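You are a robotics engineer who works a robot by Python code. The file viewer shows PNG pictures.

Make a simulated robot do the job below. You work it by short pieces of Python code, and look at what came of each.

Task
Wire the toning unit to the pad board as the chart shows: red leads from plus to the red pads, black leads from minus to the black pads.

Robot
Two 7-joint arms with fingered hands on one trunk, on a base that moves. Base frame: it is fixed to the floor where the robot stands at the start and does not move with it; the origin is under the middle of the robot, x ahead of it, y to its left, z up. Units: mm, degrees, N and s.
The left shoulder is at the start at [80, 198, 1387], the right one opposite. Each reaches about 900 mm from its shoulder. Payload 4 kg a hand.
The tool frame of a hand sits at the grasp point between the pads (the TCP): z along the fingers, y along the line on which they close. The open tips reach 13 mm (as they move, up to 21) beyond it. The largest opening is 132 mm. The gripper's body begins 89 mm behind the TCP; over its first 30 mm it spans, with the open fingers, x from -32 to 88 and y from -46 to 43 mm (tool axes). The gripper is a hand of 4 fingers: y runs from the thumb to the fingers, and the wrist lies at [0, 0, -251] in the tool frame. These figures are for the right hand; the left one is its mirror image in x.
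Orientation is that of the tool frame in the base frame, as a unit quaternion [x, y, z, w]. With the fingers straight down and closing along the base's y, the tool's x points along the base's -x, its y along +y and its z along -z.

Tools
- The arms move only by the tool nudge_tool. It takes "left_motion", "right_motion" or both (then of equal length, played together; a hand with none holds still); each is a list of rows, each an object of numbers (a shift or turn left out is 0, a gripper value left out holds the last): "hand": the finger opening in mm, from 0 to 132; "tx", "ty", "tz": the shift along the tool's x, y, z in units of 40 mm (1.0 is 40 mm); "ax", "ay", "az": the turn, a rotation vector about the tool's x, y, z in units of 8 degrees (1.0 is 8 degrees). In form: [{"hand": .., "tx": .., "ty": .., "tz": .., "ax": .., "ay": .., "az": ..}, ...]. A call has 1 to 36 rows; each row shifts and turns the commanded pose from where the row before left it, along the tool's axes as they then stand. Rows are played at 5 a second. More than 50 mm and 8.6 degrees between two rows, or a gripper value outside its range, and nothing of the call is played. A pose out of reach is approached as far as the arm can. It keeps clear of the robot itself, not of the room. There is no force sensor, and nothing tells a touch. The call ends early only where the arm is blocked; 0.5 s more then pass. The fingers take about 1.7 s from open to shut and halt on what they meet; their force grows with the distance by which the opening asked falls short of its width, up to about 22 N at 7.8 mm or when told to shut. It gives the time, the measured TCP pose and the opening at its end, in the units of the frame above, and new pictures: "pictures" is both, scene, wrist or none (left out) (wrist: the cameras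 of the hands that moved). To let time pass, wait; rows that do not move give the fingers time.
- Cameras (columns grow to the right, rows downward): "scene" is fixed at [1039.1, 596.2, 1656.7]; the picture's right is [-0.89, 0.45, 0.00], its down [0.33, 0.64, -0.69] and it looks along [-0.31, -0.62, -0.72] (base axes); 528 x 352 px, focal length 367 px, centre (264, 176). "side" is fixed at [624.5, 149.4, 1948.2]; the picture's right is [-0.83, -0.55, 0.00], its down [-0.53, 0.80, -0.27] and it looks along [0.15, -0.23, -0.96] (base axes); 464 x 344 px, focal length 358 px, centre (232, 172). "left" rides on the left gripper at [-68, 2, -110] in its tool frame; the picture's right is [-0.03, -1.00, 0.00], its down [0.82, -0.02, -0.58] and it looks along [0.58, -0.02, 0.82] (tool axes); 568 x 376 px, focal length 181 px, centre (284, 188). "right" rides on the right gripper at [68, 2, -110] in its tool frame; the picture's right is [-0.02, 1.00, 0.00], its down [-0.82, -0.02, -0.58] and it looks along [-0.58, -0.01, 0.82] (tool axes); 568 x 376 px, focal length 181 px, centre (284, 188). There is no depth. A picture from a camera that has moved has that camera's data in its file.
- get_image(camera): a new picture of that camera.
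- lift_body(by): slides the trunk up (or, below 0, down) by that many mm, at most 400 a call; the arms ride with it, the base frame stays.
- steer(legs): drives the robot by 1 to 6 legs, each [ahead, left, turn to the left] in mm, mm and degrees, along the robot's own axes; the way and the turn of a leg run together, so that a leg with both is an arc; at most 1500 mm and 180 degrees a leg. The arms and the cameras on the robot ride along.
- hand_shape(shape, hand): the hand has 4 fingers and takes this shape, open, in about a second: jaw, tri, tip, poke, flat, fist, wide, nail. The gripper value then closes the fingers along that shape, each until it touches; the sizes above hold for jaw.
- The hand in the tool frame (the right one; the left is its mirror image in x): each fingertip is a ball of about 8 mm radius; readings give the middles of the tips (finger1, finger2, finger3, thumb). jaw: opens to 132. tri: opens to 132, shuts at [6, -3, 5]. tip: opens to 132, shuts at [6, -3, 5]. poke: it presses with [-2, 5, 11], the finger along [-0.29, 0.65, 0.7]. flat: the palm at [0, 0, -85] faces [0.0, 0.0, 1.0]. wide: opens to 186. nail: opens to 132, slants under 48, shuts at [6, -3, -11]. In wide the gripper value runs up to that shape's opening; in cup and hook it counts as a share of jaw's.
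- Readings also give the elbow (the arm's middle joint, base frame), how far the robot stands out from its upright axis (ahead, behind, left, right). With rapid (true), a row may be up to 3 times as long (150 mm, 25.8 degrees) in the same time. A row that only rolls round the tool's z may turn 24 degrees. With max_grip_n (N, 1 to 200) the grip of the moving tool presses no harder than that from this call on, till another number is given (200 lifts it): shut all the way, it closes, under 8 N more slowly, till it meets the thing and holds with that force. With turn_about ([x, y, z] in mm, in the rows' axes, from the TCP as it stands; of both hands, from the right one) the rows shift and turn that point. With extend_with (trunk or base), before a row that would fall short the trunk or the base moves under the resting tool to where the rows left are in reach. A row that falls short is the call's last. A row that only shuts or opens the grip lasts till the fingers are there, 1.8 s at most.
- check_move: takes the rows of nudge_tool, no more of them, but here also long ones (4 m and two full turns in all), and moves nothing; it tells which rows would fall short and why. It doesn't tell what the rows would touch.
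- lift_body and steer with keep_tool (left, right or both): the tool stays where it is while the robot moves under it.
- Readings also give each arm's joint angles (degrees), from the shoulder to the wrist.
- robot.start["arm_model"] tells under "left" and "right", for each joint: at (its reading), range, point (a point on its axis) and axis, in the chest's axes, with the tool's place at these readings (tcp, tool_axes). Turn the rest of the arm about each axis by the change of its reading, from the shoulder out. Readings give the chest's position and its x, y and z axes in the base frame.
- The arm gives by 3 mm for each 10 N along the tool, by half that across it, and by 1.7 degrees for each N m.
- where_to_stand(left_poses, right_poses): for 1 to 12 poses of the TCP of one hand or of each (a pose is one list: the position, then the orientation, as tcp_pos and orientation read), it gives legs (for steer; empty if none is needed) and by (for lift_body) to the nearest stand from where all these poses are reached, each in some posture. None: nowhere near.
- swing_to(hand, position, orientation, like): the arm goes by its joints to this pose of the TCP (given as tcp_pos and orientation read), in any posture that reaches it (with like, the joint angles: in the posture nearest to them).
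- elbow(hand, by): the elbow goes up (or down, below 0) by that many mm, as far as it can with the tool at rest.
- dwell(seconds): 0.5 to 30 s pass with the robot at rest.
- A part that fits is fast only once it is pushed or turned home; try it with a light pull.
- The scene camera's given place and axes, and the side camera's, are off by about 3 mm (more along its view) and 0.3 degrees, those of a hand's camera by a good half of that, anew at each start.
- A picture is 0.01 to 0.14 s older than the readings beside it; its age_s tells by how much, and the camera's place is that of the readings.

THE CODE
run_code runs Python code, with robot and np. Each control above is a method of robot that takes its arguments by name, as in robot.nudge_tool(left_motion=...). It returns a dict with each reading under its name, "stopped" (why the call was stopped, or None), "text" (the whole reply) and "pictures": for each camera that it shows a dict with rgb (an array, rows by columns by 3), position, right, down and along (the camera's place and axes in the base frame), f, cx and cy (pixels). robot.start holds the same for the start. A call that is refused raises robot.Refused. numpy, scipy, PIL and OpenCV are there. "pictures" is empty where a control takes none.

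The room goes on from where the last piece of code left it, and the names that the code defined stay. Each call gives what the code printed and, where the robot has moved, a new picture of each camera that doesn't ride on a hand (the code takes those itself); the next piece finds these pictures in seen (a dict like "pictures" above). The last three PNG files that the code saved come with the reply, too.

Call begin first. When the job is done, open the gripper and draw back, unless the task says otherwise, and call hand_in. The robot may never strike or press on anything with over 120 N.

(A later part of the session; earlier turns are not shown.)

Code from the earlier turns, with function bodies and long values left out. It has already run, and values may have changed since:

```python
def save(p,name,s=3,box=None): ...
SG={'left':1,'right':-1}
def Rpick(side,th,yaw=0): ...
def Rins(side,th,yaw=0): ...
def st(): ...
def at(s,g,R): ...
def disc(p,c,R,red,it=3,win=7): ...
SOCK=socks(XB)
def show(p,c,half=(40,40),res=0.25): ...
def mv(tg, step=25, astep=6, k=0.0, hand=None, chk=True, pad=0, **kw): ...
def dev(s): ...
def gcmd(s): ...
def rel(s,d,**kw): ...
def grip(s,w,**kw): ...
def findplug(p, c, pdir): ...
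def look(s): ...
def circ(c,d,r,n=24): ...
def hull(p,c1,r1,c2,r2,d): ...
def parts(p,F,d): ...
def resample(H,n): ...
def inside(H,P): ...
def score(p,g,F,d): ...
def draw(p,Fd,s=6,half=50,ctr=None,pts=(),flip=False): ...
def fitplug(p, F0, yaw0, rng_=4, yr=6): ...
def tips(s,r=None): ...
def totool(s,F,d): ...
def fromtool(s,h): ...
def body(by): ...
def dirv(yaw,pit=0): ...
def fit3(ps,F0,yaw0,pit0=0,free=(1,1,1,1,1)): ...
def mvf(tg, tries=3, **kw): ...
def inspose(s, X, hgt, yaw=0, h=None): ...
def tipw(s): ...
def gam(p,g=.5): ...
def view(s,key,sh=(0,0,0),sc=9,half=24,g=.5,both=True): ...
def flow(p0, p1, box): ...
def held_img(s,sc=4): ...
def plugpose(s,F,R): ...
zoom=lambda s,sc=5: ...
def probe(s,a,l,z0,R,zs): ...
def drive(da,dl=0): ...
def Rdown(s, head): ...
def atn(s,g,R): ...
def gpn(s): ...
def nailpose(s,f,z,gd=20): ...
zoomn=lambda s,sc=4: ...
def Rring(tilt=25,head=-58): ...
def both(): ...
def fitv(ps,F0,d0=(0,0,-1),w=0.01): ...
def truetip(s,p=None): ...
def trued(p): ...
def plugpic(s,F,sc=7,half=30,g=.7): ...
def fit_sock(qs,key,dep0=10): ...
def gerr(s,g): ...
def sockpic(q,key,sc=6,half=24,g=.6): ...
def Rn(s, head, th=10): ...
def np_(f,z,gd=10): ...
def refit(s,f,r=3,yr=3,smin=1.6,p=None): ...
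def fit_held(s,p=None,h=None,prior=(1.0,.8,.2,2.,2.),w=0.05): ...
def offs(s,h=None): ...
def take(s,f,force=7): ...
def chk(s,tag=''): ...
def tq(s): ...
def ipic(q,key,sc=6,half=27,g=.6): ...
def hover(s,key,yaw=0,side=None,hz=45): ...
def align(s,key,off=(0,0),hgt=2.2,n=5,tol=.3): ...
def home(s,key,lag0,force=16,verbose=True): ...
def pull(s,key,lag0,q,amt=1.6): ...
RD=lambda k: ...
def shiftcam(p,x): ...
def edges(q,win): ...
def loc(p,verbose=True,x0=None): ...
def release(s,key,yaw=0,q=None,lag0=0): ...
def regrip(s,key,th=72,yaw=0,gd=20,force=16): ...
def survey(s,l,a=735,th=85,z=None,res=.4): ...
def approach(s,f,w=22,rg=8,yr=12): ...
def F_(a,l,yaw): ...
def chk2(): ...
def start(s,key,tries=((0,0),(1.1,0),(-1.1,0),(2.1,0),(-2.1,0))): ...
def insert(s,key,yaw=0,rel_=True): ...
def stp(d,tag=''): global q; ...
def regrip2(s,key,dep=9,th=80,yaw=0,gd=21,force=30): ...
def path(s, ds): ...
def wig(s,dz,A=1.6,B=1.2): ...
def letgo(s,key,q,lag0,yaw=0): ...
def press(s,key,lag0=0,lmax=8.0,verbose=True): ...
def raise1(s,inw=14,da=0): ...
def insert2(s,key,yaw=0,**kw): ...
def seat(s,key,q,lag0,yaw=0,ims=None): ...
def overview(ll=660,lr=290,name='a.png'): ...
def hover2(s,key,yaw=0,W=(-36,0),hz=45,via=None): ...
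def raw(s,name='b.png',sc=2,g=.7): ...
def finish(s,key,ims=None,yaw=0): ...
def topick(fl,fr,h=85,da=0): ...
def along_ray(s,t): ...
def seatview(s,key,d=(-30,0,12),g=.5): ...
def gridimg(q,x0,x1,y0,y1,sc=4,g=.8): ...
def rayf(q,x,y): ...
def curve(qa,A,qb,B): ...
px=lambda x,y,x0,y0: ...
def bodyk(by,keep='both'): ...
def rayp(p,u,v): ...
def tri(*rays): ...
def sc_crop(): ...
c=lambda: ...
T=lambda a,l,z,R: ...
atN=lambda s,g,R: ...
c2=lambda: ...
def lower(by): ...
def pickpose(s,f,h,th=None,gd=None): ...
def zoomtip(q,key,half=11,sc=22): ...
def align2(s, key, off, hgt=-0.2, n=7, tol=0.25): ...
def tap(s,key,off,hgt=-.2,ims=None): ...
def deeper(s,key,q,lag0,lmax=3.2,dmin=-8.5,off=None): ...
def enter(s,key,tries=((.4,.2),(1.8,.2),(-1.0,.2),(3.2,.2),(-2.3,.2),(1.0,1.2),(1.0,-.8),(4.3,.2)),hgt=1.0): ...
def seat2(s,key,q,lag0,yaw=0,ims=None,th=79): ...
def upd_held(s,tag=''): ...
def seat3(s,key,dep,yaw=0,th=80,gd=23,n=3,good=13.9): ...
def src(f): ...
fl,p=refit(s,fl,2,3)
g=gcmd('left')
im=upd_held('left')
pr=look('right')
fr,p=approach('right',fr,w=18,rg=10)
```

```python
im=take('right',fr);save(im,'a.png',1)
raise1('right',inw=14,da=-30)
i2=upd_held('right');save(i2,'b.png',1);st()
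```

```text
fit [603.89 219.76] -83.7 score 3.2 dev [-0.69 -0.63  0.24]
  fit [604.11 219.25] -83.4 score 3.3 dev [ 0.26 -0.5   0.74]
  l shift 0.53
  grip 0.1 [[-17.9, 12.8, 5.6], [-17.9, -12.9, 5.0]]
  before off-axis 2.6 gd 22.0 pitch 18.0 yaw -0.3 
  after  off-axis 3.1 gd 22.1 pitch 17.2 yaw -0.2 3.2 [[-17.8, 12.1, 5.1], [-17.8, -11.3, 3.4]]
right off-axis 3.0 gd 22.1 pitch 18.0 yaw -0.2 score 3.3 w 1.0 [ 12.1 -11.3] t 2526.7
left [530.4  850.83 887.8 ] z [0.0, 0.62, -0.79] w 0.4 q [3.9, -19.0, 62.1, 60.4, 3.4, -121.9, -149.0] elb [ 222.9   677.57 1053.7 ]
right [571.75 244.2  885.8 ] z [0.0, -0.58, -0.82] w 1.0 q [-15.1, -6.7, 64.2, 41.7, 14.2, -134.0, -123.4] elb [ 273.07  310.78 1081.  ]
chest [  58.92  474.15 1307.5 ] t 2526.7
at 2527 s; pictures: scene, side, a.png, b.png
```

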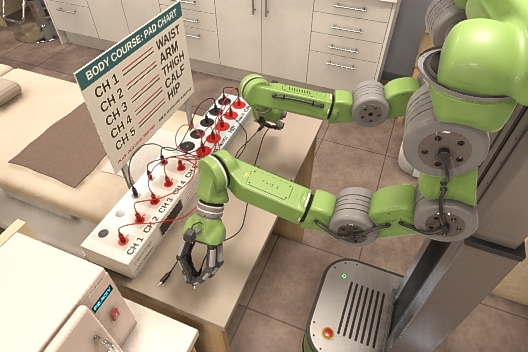

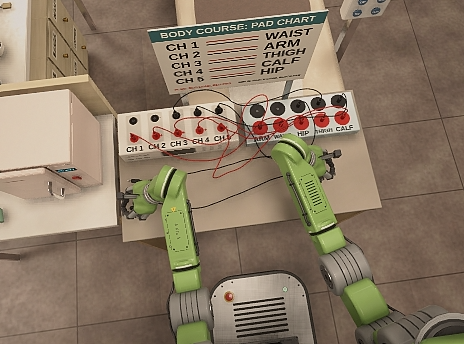

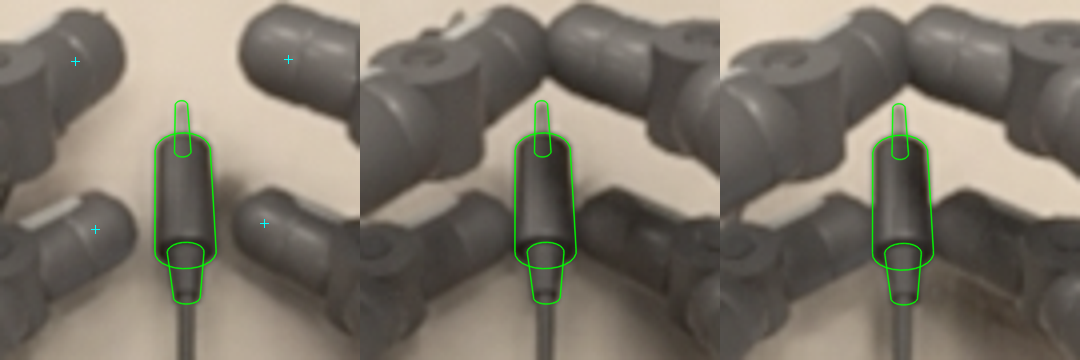

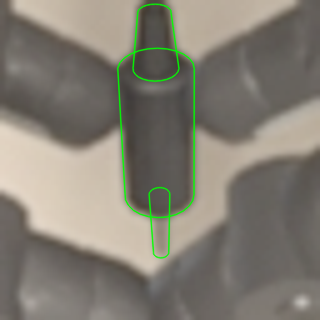

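```python
mvf({'left':at('left',[550,800,950],Rpick('left',32)),'right':at('right',[555,262,950],Rpick('right',32))},step=14,astep=5,k=.3)
ims=[upd_held(s) for s in SG]
p=robot.get_image(camera='scene')['pictures']['scene'];save(p['rgb'][70:310,90:350],'c.png',3)
mvf({'left':at('left',[650,800,1020],Rins('left',72)),'right':at('right',[650,300,1010],Rins('right',72))},step=14,astep=5,k=.3)
ims+=[upd_held(s) for s in SG];save(np.hstack(ims),'a.png',1)
s='right';key='ARMk'
mvf({'left':at('left',[700,830,1030],Rins('left',72)),'right':inspose(s,SOCK[key]+[-60,-20,0],160)},step=14,astep=5,k=.3)
qa=tq(s);raw('right');st()
```

```text
left off-axis 3.1 gd 21.1 pitch 20.8 yaw 0.9 score 4.1 w 0.4 [ 12.8 -12.2] t 2528.5
right off-axis 3.0 gd 22.2 pitch 17.6 yaw -0.3 score 3.7 w 1.0 [ 12.1 -11.3] t 2528.5
left off-axis 3.6 gd 21.1 pitch 20.7 yaw 0.5 score 5.5 w 0.4 [ 12.8 -12.2] t 2533.4
right off-axis 3.1 gd 22.3 pitch 16.5 yaw -0.8 score 3.6 w 1.0 [ 12.1 -11.3] t 2533.4
Traceback (most recent call last):
  File "code236", line 8, in <module>
    qa=tq(s);raw('right');st()
  File "code89", line 4, in tq
    if x is None: raise RuntimeError('no discs seen')
                  ^^^^^^^^^^^^^^^^^^^^^^^^^^^^^^^^^^^
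RuntimeError: no discs seen
at 2536 s; pictures: scene, side, c.png, a.png
```

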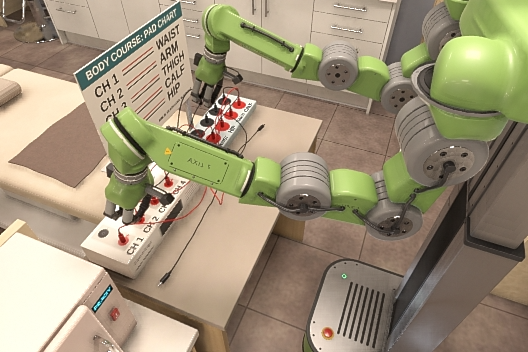

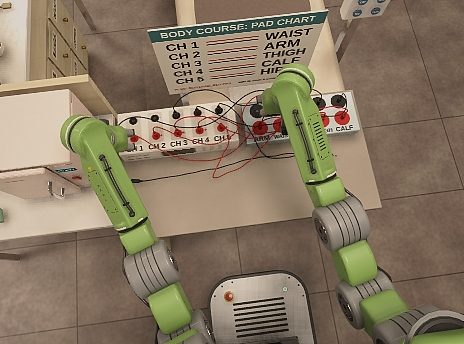

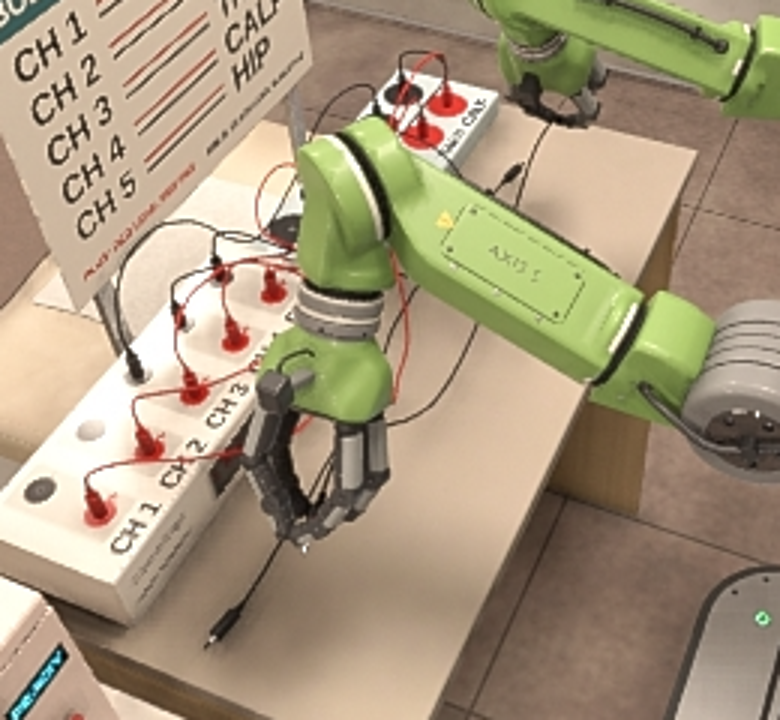

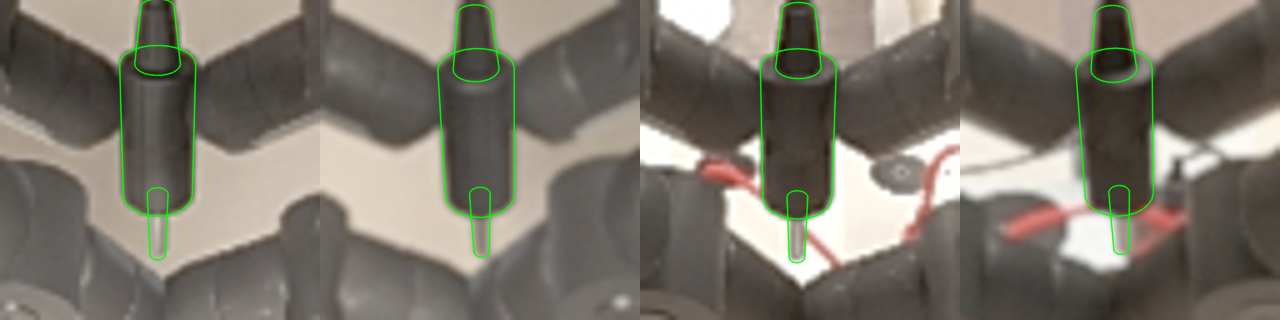

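```python
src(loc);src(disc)
raw('right');st()
```

```text
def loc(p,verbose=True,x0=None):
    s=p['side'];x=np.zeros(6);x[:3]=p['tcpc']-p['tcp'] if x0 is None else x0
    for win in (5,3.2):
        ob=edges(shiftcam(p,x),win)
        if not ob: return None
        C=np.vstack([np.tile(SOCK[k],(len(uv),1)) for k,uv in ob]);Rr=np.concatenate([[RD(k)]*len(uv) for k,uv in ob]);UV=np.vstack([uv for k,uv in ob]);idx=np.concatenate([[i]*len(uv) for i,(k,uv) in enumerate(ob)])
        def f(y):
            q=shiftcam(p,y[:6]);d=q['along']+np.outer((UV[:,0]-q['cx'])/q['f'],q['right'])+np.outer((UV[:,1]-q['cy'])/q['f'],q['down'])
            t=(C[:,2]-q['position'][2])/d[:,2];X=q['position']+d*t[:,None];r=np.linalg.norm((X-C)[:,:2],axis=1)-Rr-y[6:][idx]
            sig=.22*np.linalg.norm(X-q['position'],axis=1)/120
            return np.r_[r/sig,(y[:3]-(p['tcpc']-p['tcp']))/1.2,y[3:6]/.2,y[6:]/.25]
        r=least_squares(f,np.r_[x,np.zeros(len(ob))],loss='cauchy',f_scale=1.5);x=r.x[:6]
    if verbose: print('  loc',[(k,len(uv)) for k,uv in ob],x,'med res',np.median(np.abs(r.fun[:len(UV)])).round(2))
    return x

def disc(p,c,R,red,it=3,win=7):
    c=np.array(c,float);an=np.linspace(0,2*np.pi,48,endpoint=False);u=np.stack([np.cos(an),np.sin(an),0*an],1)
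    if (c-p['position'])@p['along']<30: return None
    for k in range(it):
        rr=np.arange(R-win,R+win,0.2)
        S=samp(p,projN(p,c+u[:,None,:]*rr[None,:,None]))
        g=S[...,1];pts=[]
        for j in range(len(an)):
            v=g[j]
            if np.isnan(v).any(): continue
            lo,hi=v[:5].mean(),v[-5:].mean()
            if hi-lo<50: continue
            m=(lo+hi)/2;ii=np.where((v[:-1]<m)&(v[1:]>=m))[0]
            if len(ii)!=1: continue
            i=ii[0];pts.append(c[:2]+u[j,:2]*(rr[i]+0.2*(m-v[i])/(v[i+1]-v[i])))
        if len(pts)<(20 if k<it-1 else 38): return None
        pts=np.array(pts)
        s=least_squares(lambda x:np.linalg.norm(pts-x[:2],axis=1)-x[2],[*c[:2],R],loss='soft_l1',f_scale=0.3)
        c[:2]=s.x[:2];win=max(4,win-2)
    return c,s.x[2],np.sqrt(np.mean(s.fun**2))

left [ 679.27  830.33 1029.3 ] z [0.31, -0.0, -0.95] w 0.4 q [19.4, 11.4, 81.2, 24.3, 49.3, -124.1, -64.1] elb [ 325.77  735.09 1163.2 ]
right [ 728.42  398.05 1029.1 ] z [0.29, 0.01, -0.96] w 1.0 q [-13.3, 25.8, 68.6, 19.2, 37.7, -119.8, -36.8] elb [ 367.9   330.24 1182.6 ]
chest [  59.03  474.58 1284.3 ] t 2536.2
at 2537 s; pictures: b.png
```

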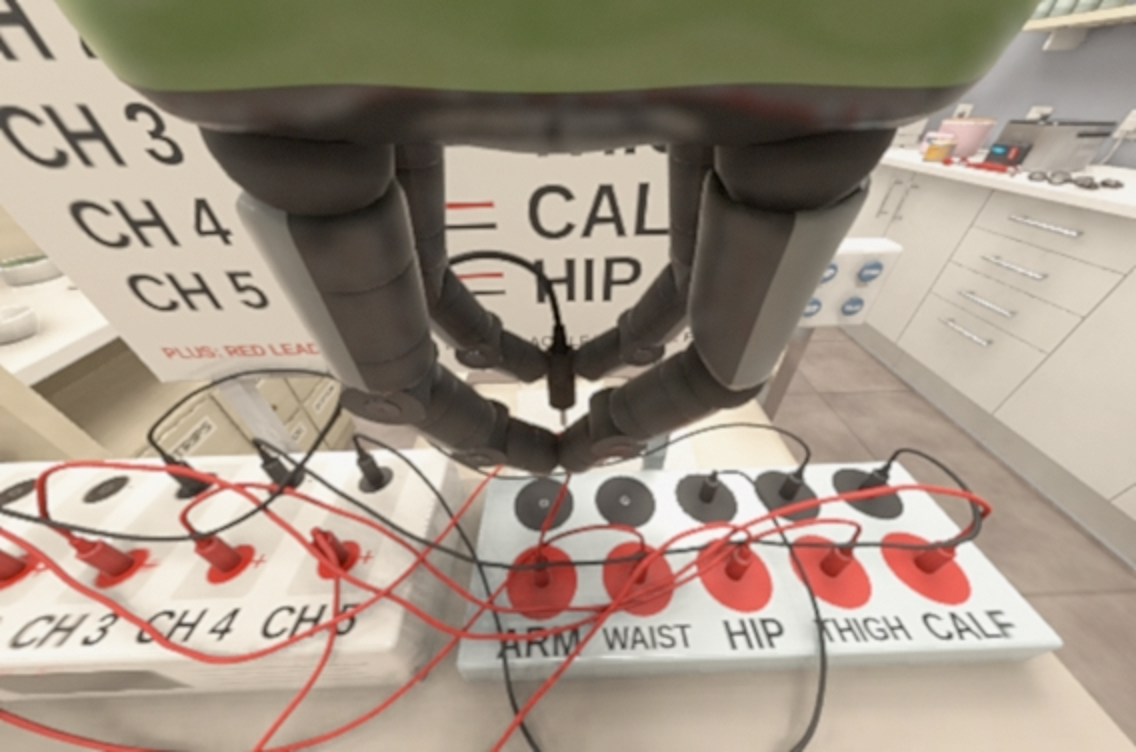

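```python
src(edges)
mvf({'right':inspose(s,SOCK[key]+[-15,-20,0],160)},step=14,astep=5,k=.3)
qa=look(s)
mvf({'right':inspose(s,SOCK[key]+[-15,-90,0],140)},step=14,astep=5,k=.3) if False else None
save(gridimg(qa,180,360,220,330,sc=5),'a.png',1)
mvf({'left':at('left',[700,800,1030],Rins('left',72)),'right':inspose(s,SOCK[key]+[-15,-85,0],135)},step=14,astep=5,k=.3)
qb=look(s)
save(gridimg(qb,130,310,200,320,sc=5),'b.png',1)
```

```text
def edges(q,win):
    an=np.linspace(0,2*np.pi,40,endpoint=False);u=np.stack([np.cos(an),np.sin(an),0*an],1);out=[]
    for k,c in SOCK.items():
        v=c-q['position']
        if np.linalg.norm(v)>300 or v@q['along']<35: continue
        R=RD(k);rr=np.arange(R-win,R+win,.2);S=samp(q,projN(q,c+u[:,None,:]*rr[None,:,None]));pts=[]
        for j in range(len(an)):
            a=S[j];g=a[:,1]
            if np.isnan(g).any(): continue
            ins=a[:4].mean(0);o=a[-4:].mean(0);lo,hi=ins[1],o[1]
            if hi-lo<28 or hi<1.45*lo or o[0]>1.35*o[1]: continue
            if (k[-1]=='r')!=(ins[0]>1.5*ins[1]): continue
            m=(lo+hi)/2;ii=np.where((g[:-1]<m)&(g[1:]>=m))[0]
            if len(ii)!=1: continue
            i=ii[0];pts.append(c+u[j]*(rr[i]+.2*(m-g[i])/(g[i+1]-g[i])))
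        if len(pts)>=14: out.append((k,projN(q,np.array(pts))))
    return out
at 2540 s; pictures: scene, side, a.png, b.png
```

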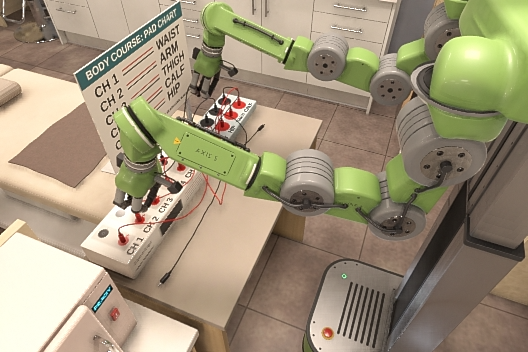

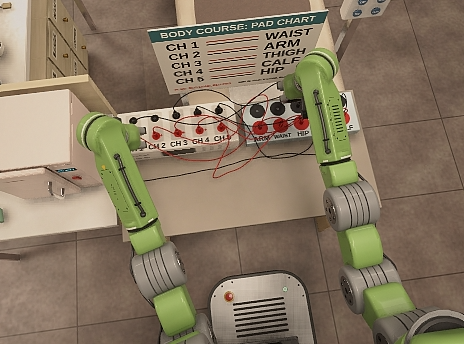

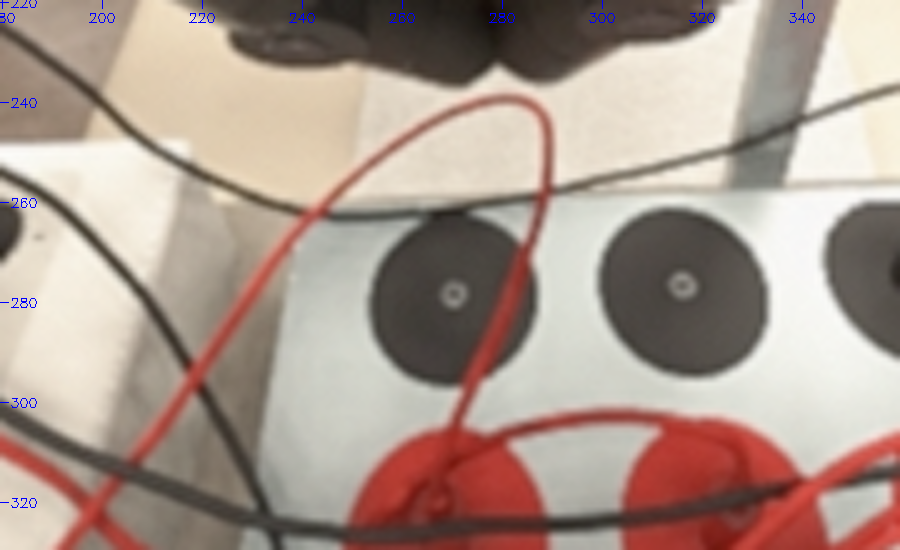

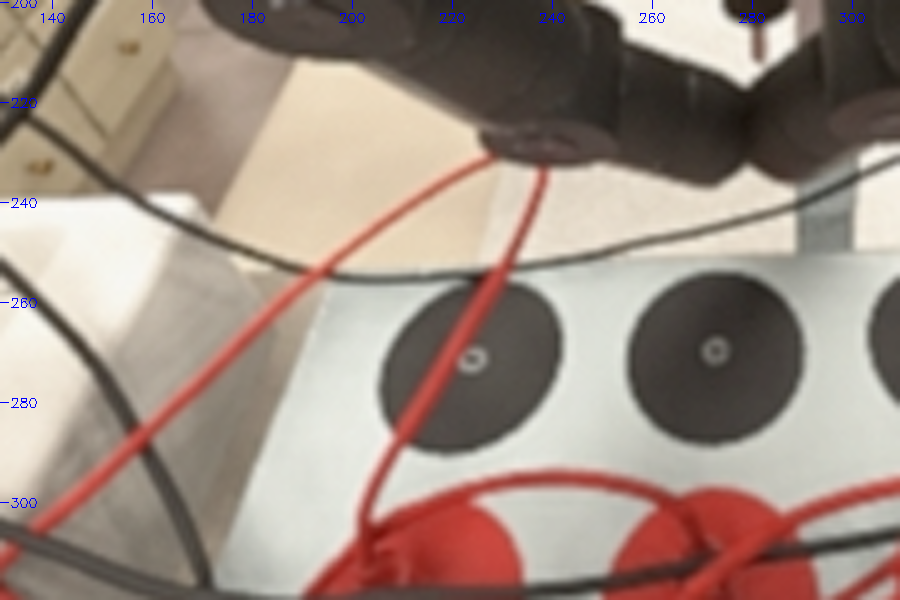

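```python
P5=lambda x,y,x0,y0:(x0+x/5-.5,y0+y/5-.5)
A=[P5(x,y,180,220) for x,y in [(455,430),(475,380),(505,310),(530,240),(547,170),(545,120)]]
B=[P5(x,y,130,200) for x,y in [(365,560),(368,510),(400,440),(450,360),(500,270),(530,210),(545,170),(548,150)]]
c1=curve(qa,A,qb,B)
A=[P5(x,y,180,220) for x,y in [(450,112),(400,142),(350,182),(300,232),(250,300),(200,375),(150,445),(100,512)]]
B=[P5(x,y,130,200) for x,y in [(520,145),(495,157),(450,180),(400,212),(350,250),(300,292),(250,340),(200,388),(150,432),(100,478),(50,520),(0,560)]]
c2_=curve(qa,A,qb,B)
```

```text
(270.5, 305.5) [756.4 413.6 888.7] 0.1
(274.5, 295.5) [763.8 408.9 895.4] 0.1
(280.5, 281.5) [776.9 401.9 899.2] 0.2
(285.5, 267.5) [791.8 395.6 902.5] 0.1
(288.9, 253.5) [810.1 390.5 902.9] 0.2
(288.5, 243.5) [829.  390.1 896.8] 0.1
(269.5, 241.9) [849.5 418.7 872.7] 0.2
(259.5, 247.9) [844.3 434.5 865.8] 0.1
(249.5, 255.89999999999998) [833.9 449.4 861.4] 0.0
(239.5, 265.9) [819.2 462.6 859.7] 0.3
(229.5, 279.5) [799.1 472.7 861.9] 0.1
(219.5, 294.5) [777.1 478.8 870.5] 0.2
(209.5, 308.5) [759.7 484.4 877.3] 0.0
(199.5, 321.9) [749.  491.4 877.5] 3.7
at 2540 s; pictures: none, as the robot has not moved
```

```python
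mvf({'left':at('left',[700,830,1030],Rins('left',72)),'right':inspose(s,SOCK[key]+[0,14,0],100)},step=14,astep=5,k=.3)
im=upd_held(s)
mv({s:inspose(s,SOCK[key]+[0,14,0],55)},step=9);raw(s,'a.png')
mv({s:inspose(s,SOCK[key]+[0,13,0],24)},step=7)
mv({s:inspose(s,SOCK[key]+[0,0,0],12)},step=5)
raw(s,'b.png');im=upd_held(s);q=tq(s);print(q['tip']-SOCK[key],q['lag'],q['d']);st()
```

```text
right off-axis 3.2 gd 22.4 pitch 14.9 yaw -1.2 score 4.4 w 1.0 [ 12.1 -11.3] t 2542.4
right off-axis 3.4 gd 22.5 pitch 15.9 yaw -0.9 score 3.2 w 1.0 [ 12.1 -11.3] t 2546.7
[-1.15 -0.64 11.6 ] [-0.54 -0.87 -0.18] [-0.02  0.01 -1.  ]
left [ 680.26  829.34 1030.8 ] z [0.31, 0.0, -0.95] w 0.4 q [19.1, 11.2, 81.6, 24.4, 48.9, -123.8, -63.7] elb [ 325.99  737.02 1164.6 ]
right [790.98 416.67 882.3 ] z [0.25, 0.02, -0.97] w 1.0 q [-13.3, 48.9, 25.9, 15.0, 24.2, -89.4, -50.2] elb [ 424.92  339.9  1165.1 ]
chest [  59.43  473.97 1284.7 ] t 2546.7
at 2547 s; pictures: scene, side, a.png, b.png
```

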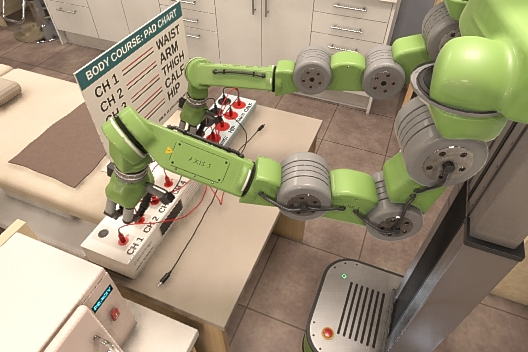

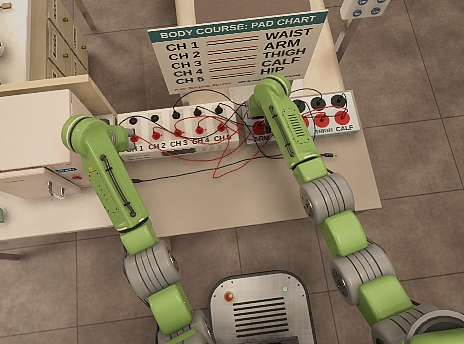

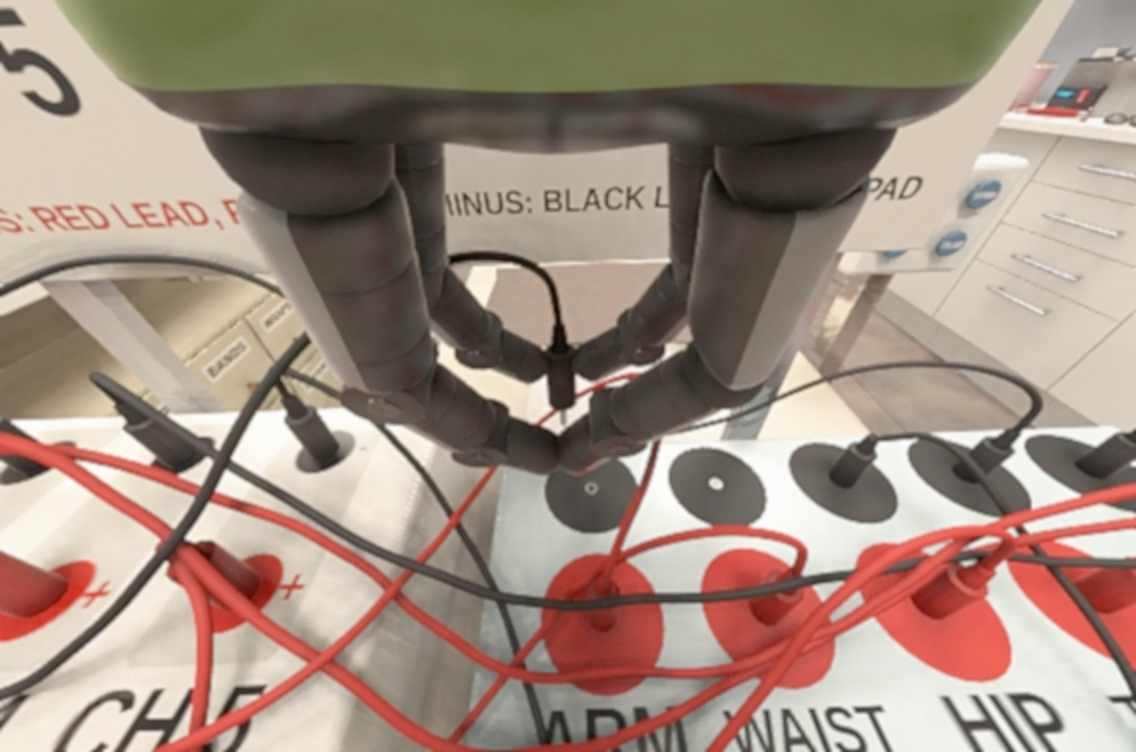

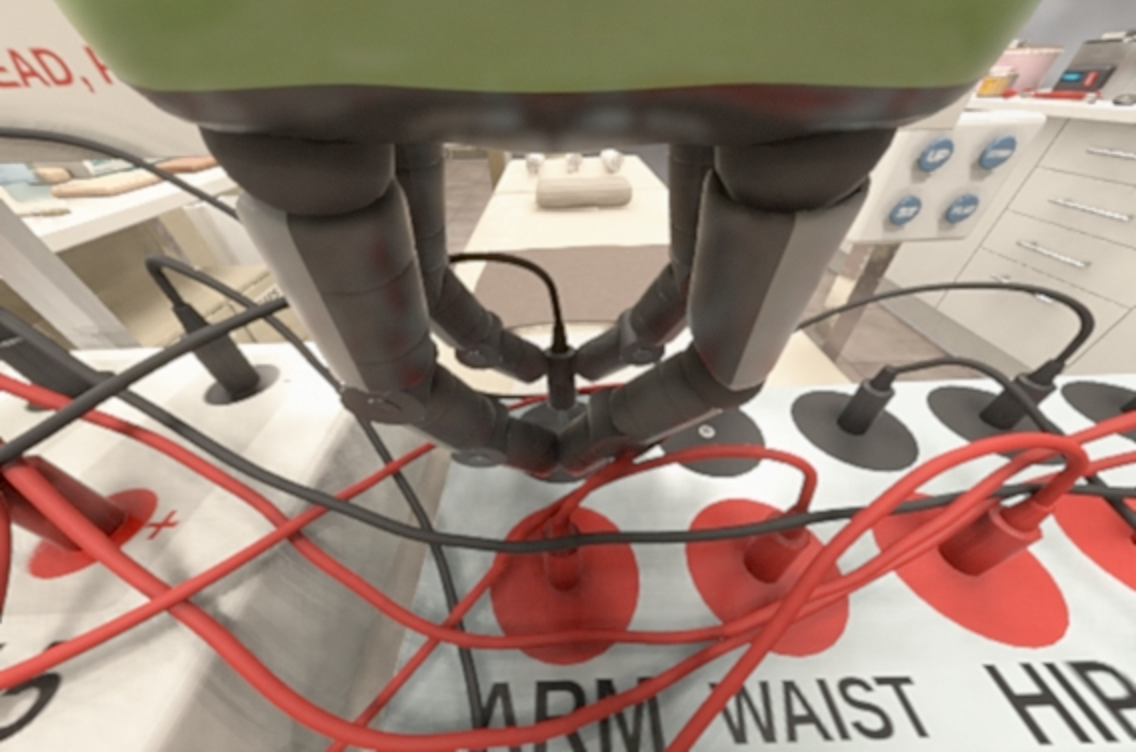

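```python
mv({s:inspose(s,SOCK[key]+[1,0.5,0],6.5)},step=4)
q,lag0=enter(s,key)
q=deeper(s,key,q,lag0,dmin=-9.0)
save(ipic(q,key),'a.png',1.5);raw(s)
```

```text
aligned2 [0.27 0.12 1.46] lag [-0.15  0.11  0.82] 6
  miss (0.4, 0.2) 0.0 0.2 -0.7/-0.8 | 0.0 0.4 -1.6/-0.4 | 0.6 0.6 -2.1/0.4 | 0.6 0.0 -2.5/1.2 | 0.9 -0.3 -2.7/2.3
  aligned2 [1.74 0.43 0.  ] lag [-0.41  0.06 -0.56] 5
  in (1.8, 0.2) 2.0 0.6 -0.9/0.4 | 2.1 0.1 -2.3/0.3 | 1.9 0.2 -3.6/0.3 | 1.8 -0.1 -4.8/0.3
  in hand now off-axis 4.4 gd 22.5 pitch 15.7 yaw -0.3 [-1.  -0.2  0.  -0.6 -0.1]
  deeper -5.2/1.2/g23 | -6.1/1.5/g23 | -6.5/2.3/g23 | -7.1/2.8/g23 | -9.2/1.9/g23
at 2562 s; pictures: scene, side, a.png, b.png
```

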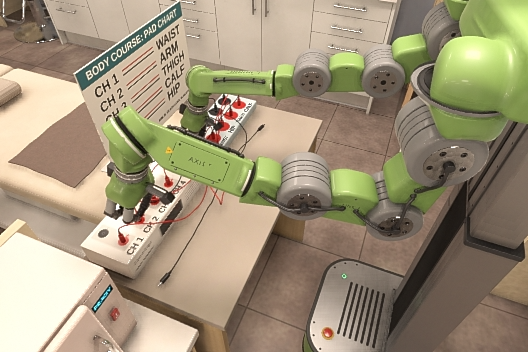

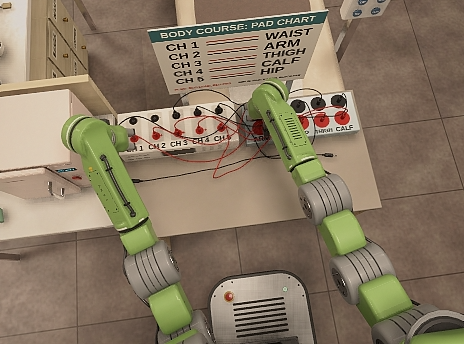

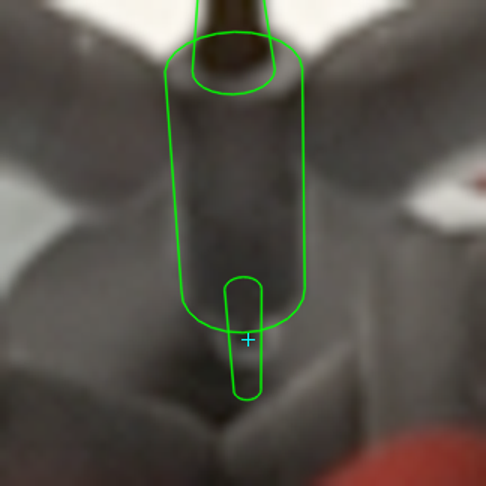

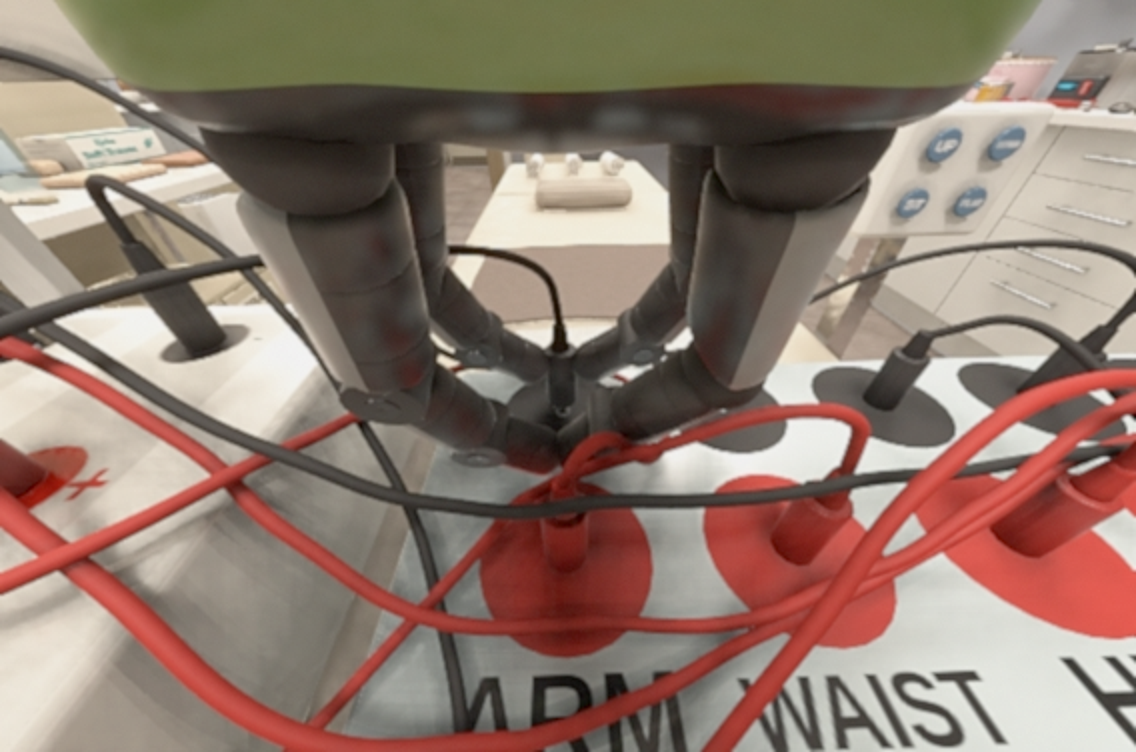

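```python
im=seat2(s,key,q,lag0,th=80);save(im,'a.png',1.2);raw(s)
i2=upd_held('left');st()
```

```text
seat ARMk [ 6.42 -3.14 -0.53] [ 7.7  -2.45 -1.62]
Traceback (most recent call last):
  File "code196", line 13, in seat2
    im2=seat3(s,key,dep,yaw,th);return np.hstack((ims or [])+[im[:320],im2[:320]])
  File "code205", line 4, in seat3
    q,lag0=regrip2(s,key,dep,th=th,yaw=yaw,gd=gd);q=press(s,key,lag0);im,dep=letgo(s,key,q,lag0,yaw)
           ~~~~~~~^^^^^^^^^^^^^^^^^^^^^^^^^^^^^^^
  File "code119", line 8, in regrip2
    mv({s:at(s,g-R@GY[s],R)},step=5)
    ~~^^^^^^^^^^^^^^^^^^^^^^^^^^^^^^
  File "code14", line 20, in mv
    if 'every row' not in c: raise RuntimeError(c)
                             ^^^^^^^^^^^^^^^^^^^^^
RuntimeError: right hand would fall short: row 5 (row 5: the arm is stretched; short by 6.0 mm and 0.0 degrees; the last pose is in reach with the trunk moved by -50.0 mm; with extend_with the robot looks for a place from which the rows are in reach)
right fingertips at the last pose, as now bent (base frame): [[841.0, -298.0, 857.0], [865.0, -325.0, 863.0], [833.0, -352.0, 863.0], [810.0, -325.0, 857.0]]
at 2570 s; pictures: scene, side
```

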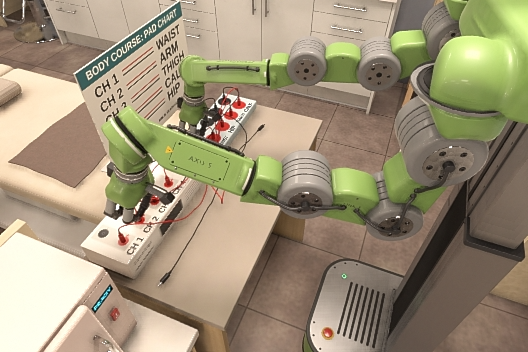

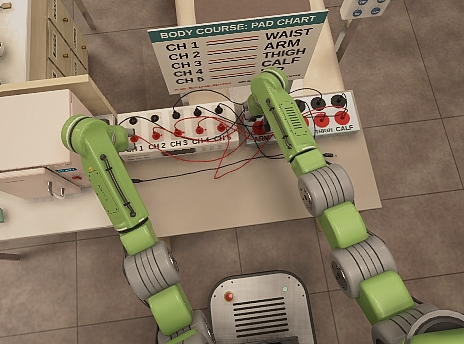

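```python
st();raw(s,'c.png')
lower(45)
im=seat3(s,key,7.5,th=79);save(im,'a.png',1.2);raw(s)
i2=upd_held('left');st()
```

```text
left [ 680.17  829.55 1030.7 ] z [0.31, 0.0, -0.95] w 0.4 q [19.2, 11.0, 83.2, 21.9, 48.1, -122.4, -64.7] elb [ 324.    735.03 1166.3 ]
right [781.34 418.69 885.2 ] z [0.17, 0.0, -0.99] w 24.1 q [-13.7, 58.1, 17.6, 11.1, 25.0, -91.9, -49.0] elb [ 439.04  348.83 1188.7 ]
chest [  59.08  474.94 1284.5 ] t 2569.9
left [ 680.9   828.25 1030.2 ] z [0.31, 0.0, -0.95] w 0.4 q [19.3, 16.7, 85.8, 17.3, 51.7, -128.2, -60.9] elb [ 330.99  736.37 1149.4 ]
right [780.98 417.82 885.3 ] z [0.17, 0.0, -0.99] w 24.5 q [-13.7, 55.7, 27.4, 9.0, 28.0, -99.0, -46.2] elb [ 436.16  347.49 1159.2 ]
chest [  60.04  474.37 1239.6 ] t 2572.3
  regrip err [ 0.2  -0.69 -0.26] lag0 [ 0.47 -0.04 -0.55]
  press p -8.6/0.7/x-0.4 | p -8.8/2.5/x0.1 | p -9.1/3.6/x0.8 | w -9.4/4.5/x0.5 | w -9.4/5.7/x-0.4 | w -9.9/6.2/x0.4 | w -10.1/7.1/x-0.1 | w -10.6/7.5/x-0.4 | w -11.0/8.1/x-0.2 | w -11.5/8.6/x-0.7 | w -12.4/8.7/x-0.2 | w -12.9/9.2/x-0.5 | w -13.5/9.6/x-0.7
  seat ARMk [ 9.69 -0.8   0.09] [10.04 -0.62  0.26]
  regrip err [-0.21  0.04  0.29] lag0 [-2.37 -0.27  1.38]
  press p -11.3/0.6/x0.7 | p -11.5/2.3/x1.0 | p -11.6/3.8/x1.1 | w -12.1/4.5/x1.2 | w -12.5/5.3/x1.7 | w -13.4/5.7/x1.5 | w -14.8/5.4/x1.4 | w -15.4/6.0/x1.1 | w -16.6/5.9/x0.8 | w -16.8/6.7/x1.4 | w -16.9/7.5/x1.2
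  seat ARMk [13.07  0.2   0.37] [13.67 -0.75  0.34]
  regrip err [ 0.36 -0.21  0.48] lag0 [-0.72 -0.62  2.31]
  press p -15.5/0.2/x-0.6 | p -15.7/2.0/x0.2 | p -15.9/3.7/x0.4 | w -16.2/4.7/x0.1 | w -16.4/5.8/x0.4 | w -16.6/6.6/x0.2
  seat ARMk [14.44 -0.7   0.71] [14.68 -0.87  0.6 ]
ARMk depth 14.6
left off-axis 3.6 gd 20.9 pitch 22.4 yaw 0.2 score 3.8 w 0.1 [ 11.8 -12.2] t 2659.0
left [ 680.72  828.81 1028.4 ] z [0.31, 0.0, -0.95] w 0.1 q [19.3, 18.0, 87.5, 14.0, 51.4, -127.7, -61.2] elb [ 327.61  736.14 1150.7 ]
right [743.48 418.88 928.1 ] z [0.19, -0.0, -0.98] w 26.3 q [-14.6, 37.6, 49.9, 18.7, 36.8, -117.4, -36.7] elb [ 399.21  342.64 1125.5 ]
chest [  61.2   474.02 1229.9 ] t 2659.0
at 2659 s; pictures: scene, side, c.png, a.png, b.png
```

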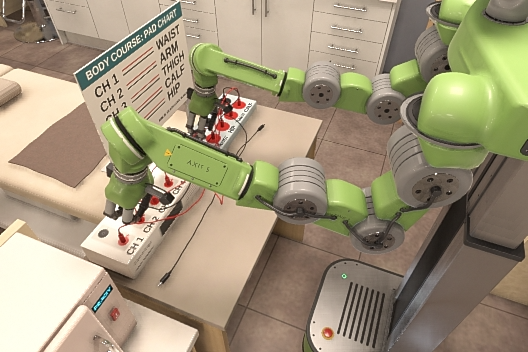

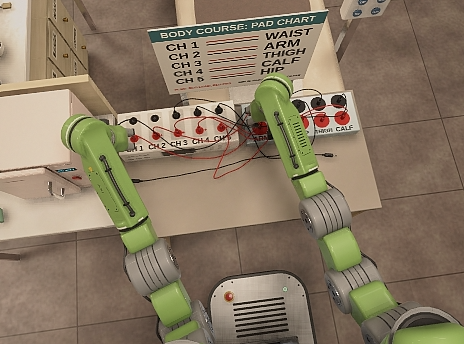

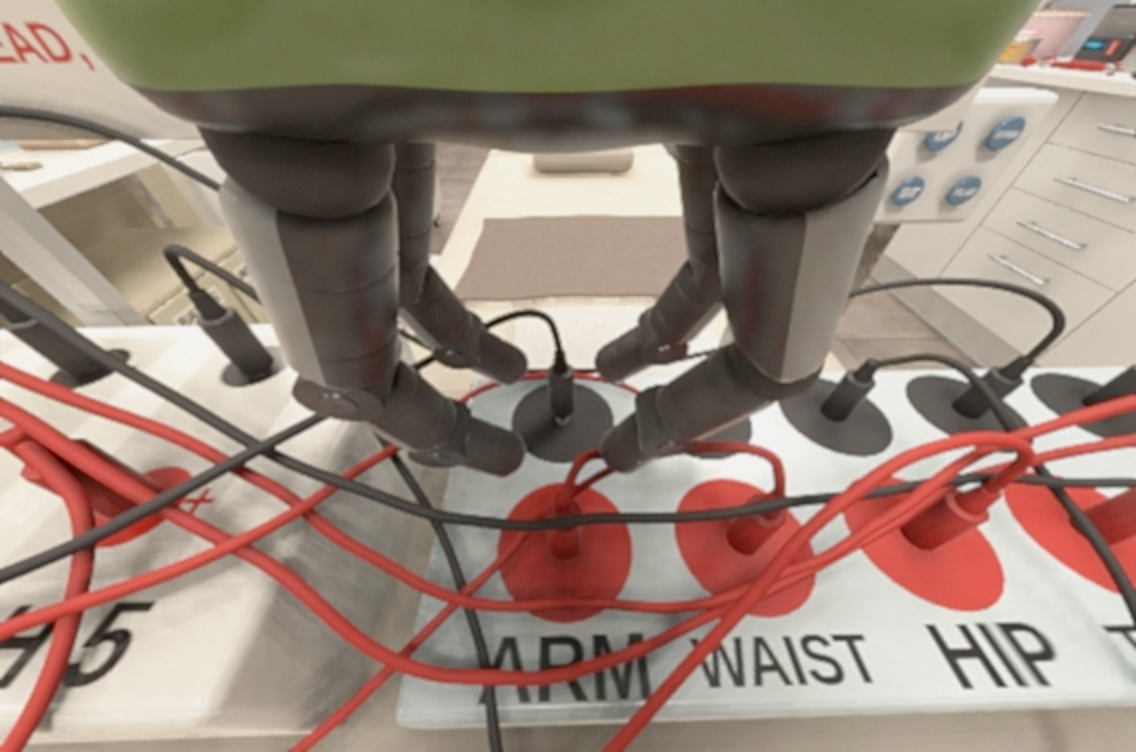

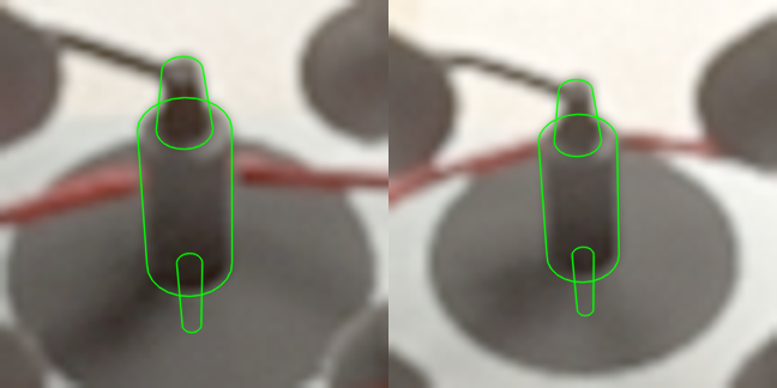

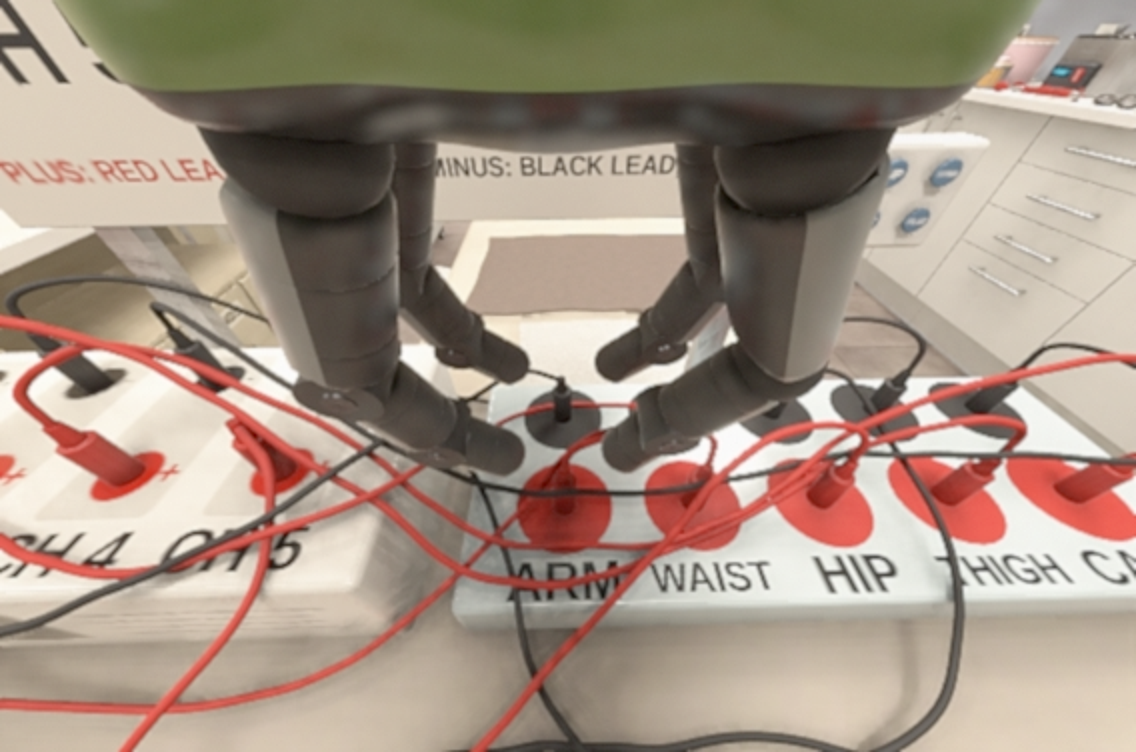

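```python
rel('right',[4,0,50],step=9);raw('right','c.png')
mvf({'right':at('right',[690,300,1000],Rins('right',75))},step=18,k=.3)
s='left';key='U2k'
mvf({s:inspose(s,SOCK[key]+[-25,0,0],105)},step=12,astep=5,k=.3)
im=upd_held(s);raw(s,'a.png')
mvf({s:inspose(s,SOCK[key]+[5,0,0],70)},step=12,astep=5,k=.3)
qb=tq(s);raw(s,'b.png');st()
```

```text
left off-axis 3.8 gd 20.9 pitch 22.7 yaw 0.1 score 4.0 w 0.1 [ 11.8 -12.2] t 2665.6
left [794.84 759.95 977.4 ] z [0.38, 0.0, -0.92] w 0.1 q [9.4, 36.4, 57.5, 15.6, 36.5, -105.4, -65.2] elb [ 399.19  711.94 1143.4 ]
right [ 669.05  299.27 1003.1 ] z [0.26, -0.0, -0.97] w 26.4 q [-3.4, 7.6, 88.7, 24.6, 48.7, -134.0, -37.8] elb [ 320.32  285.87 1120.6 ]
chest [  58.67  473.7  1233.1 ] t 2667.0
at 2667 s; pictures: scene, side, c.png, a.png, b.png
```

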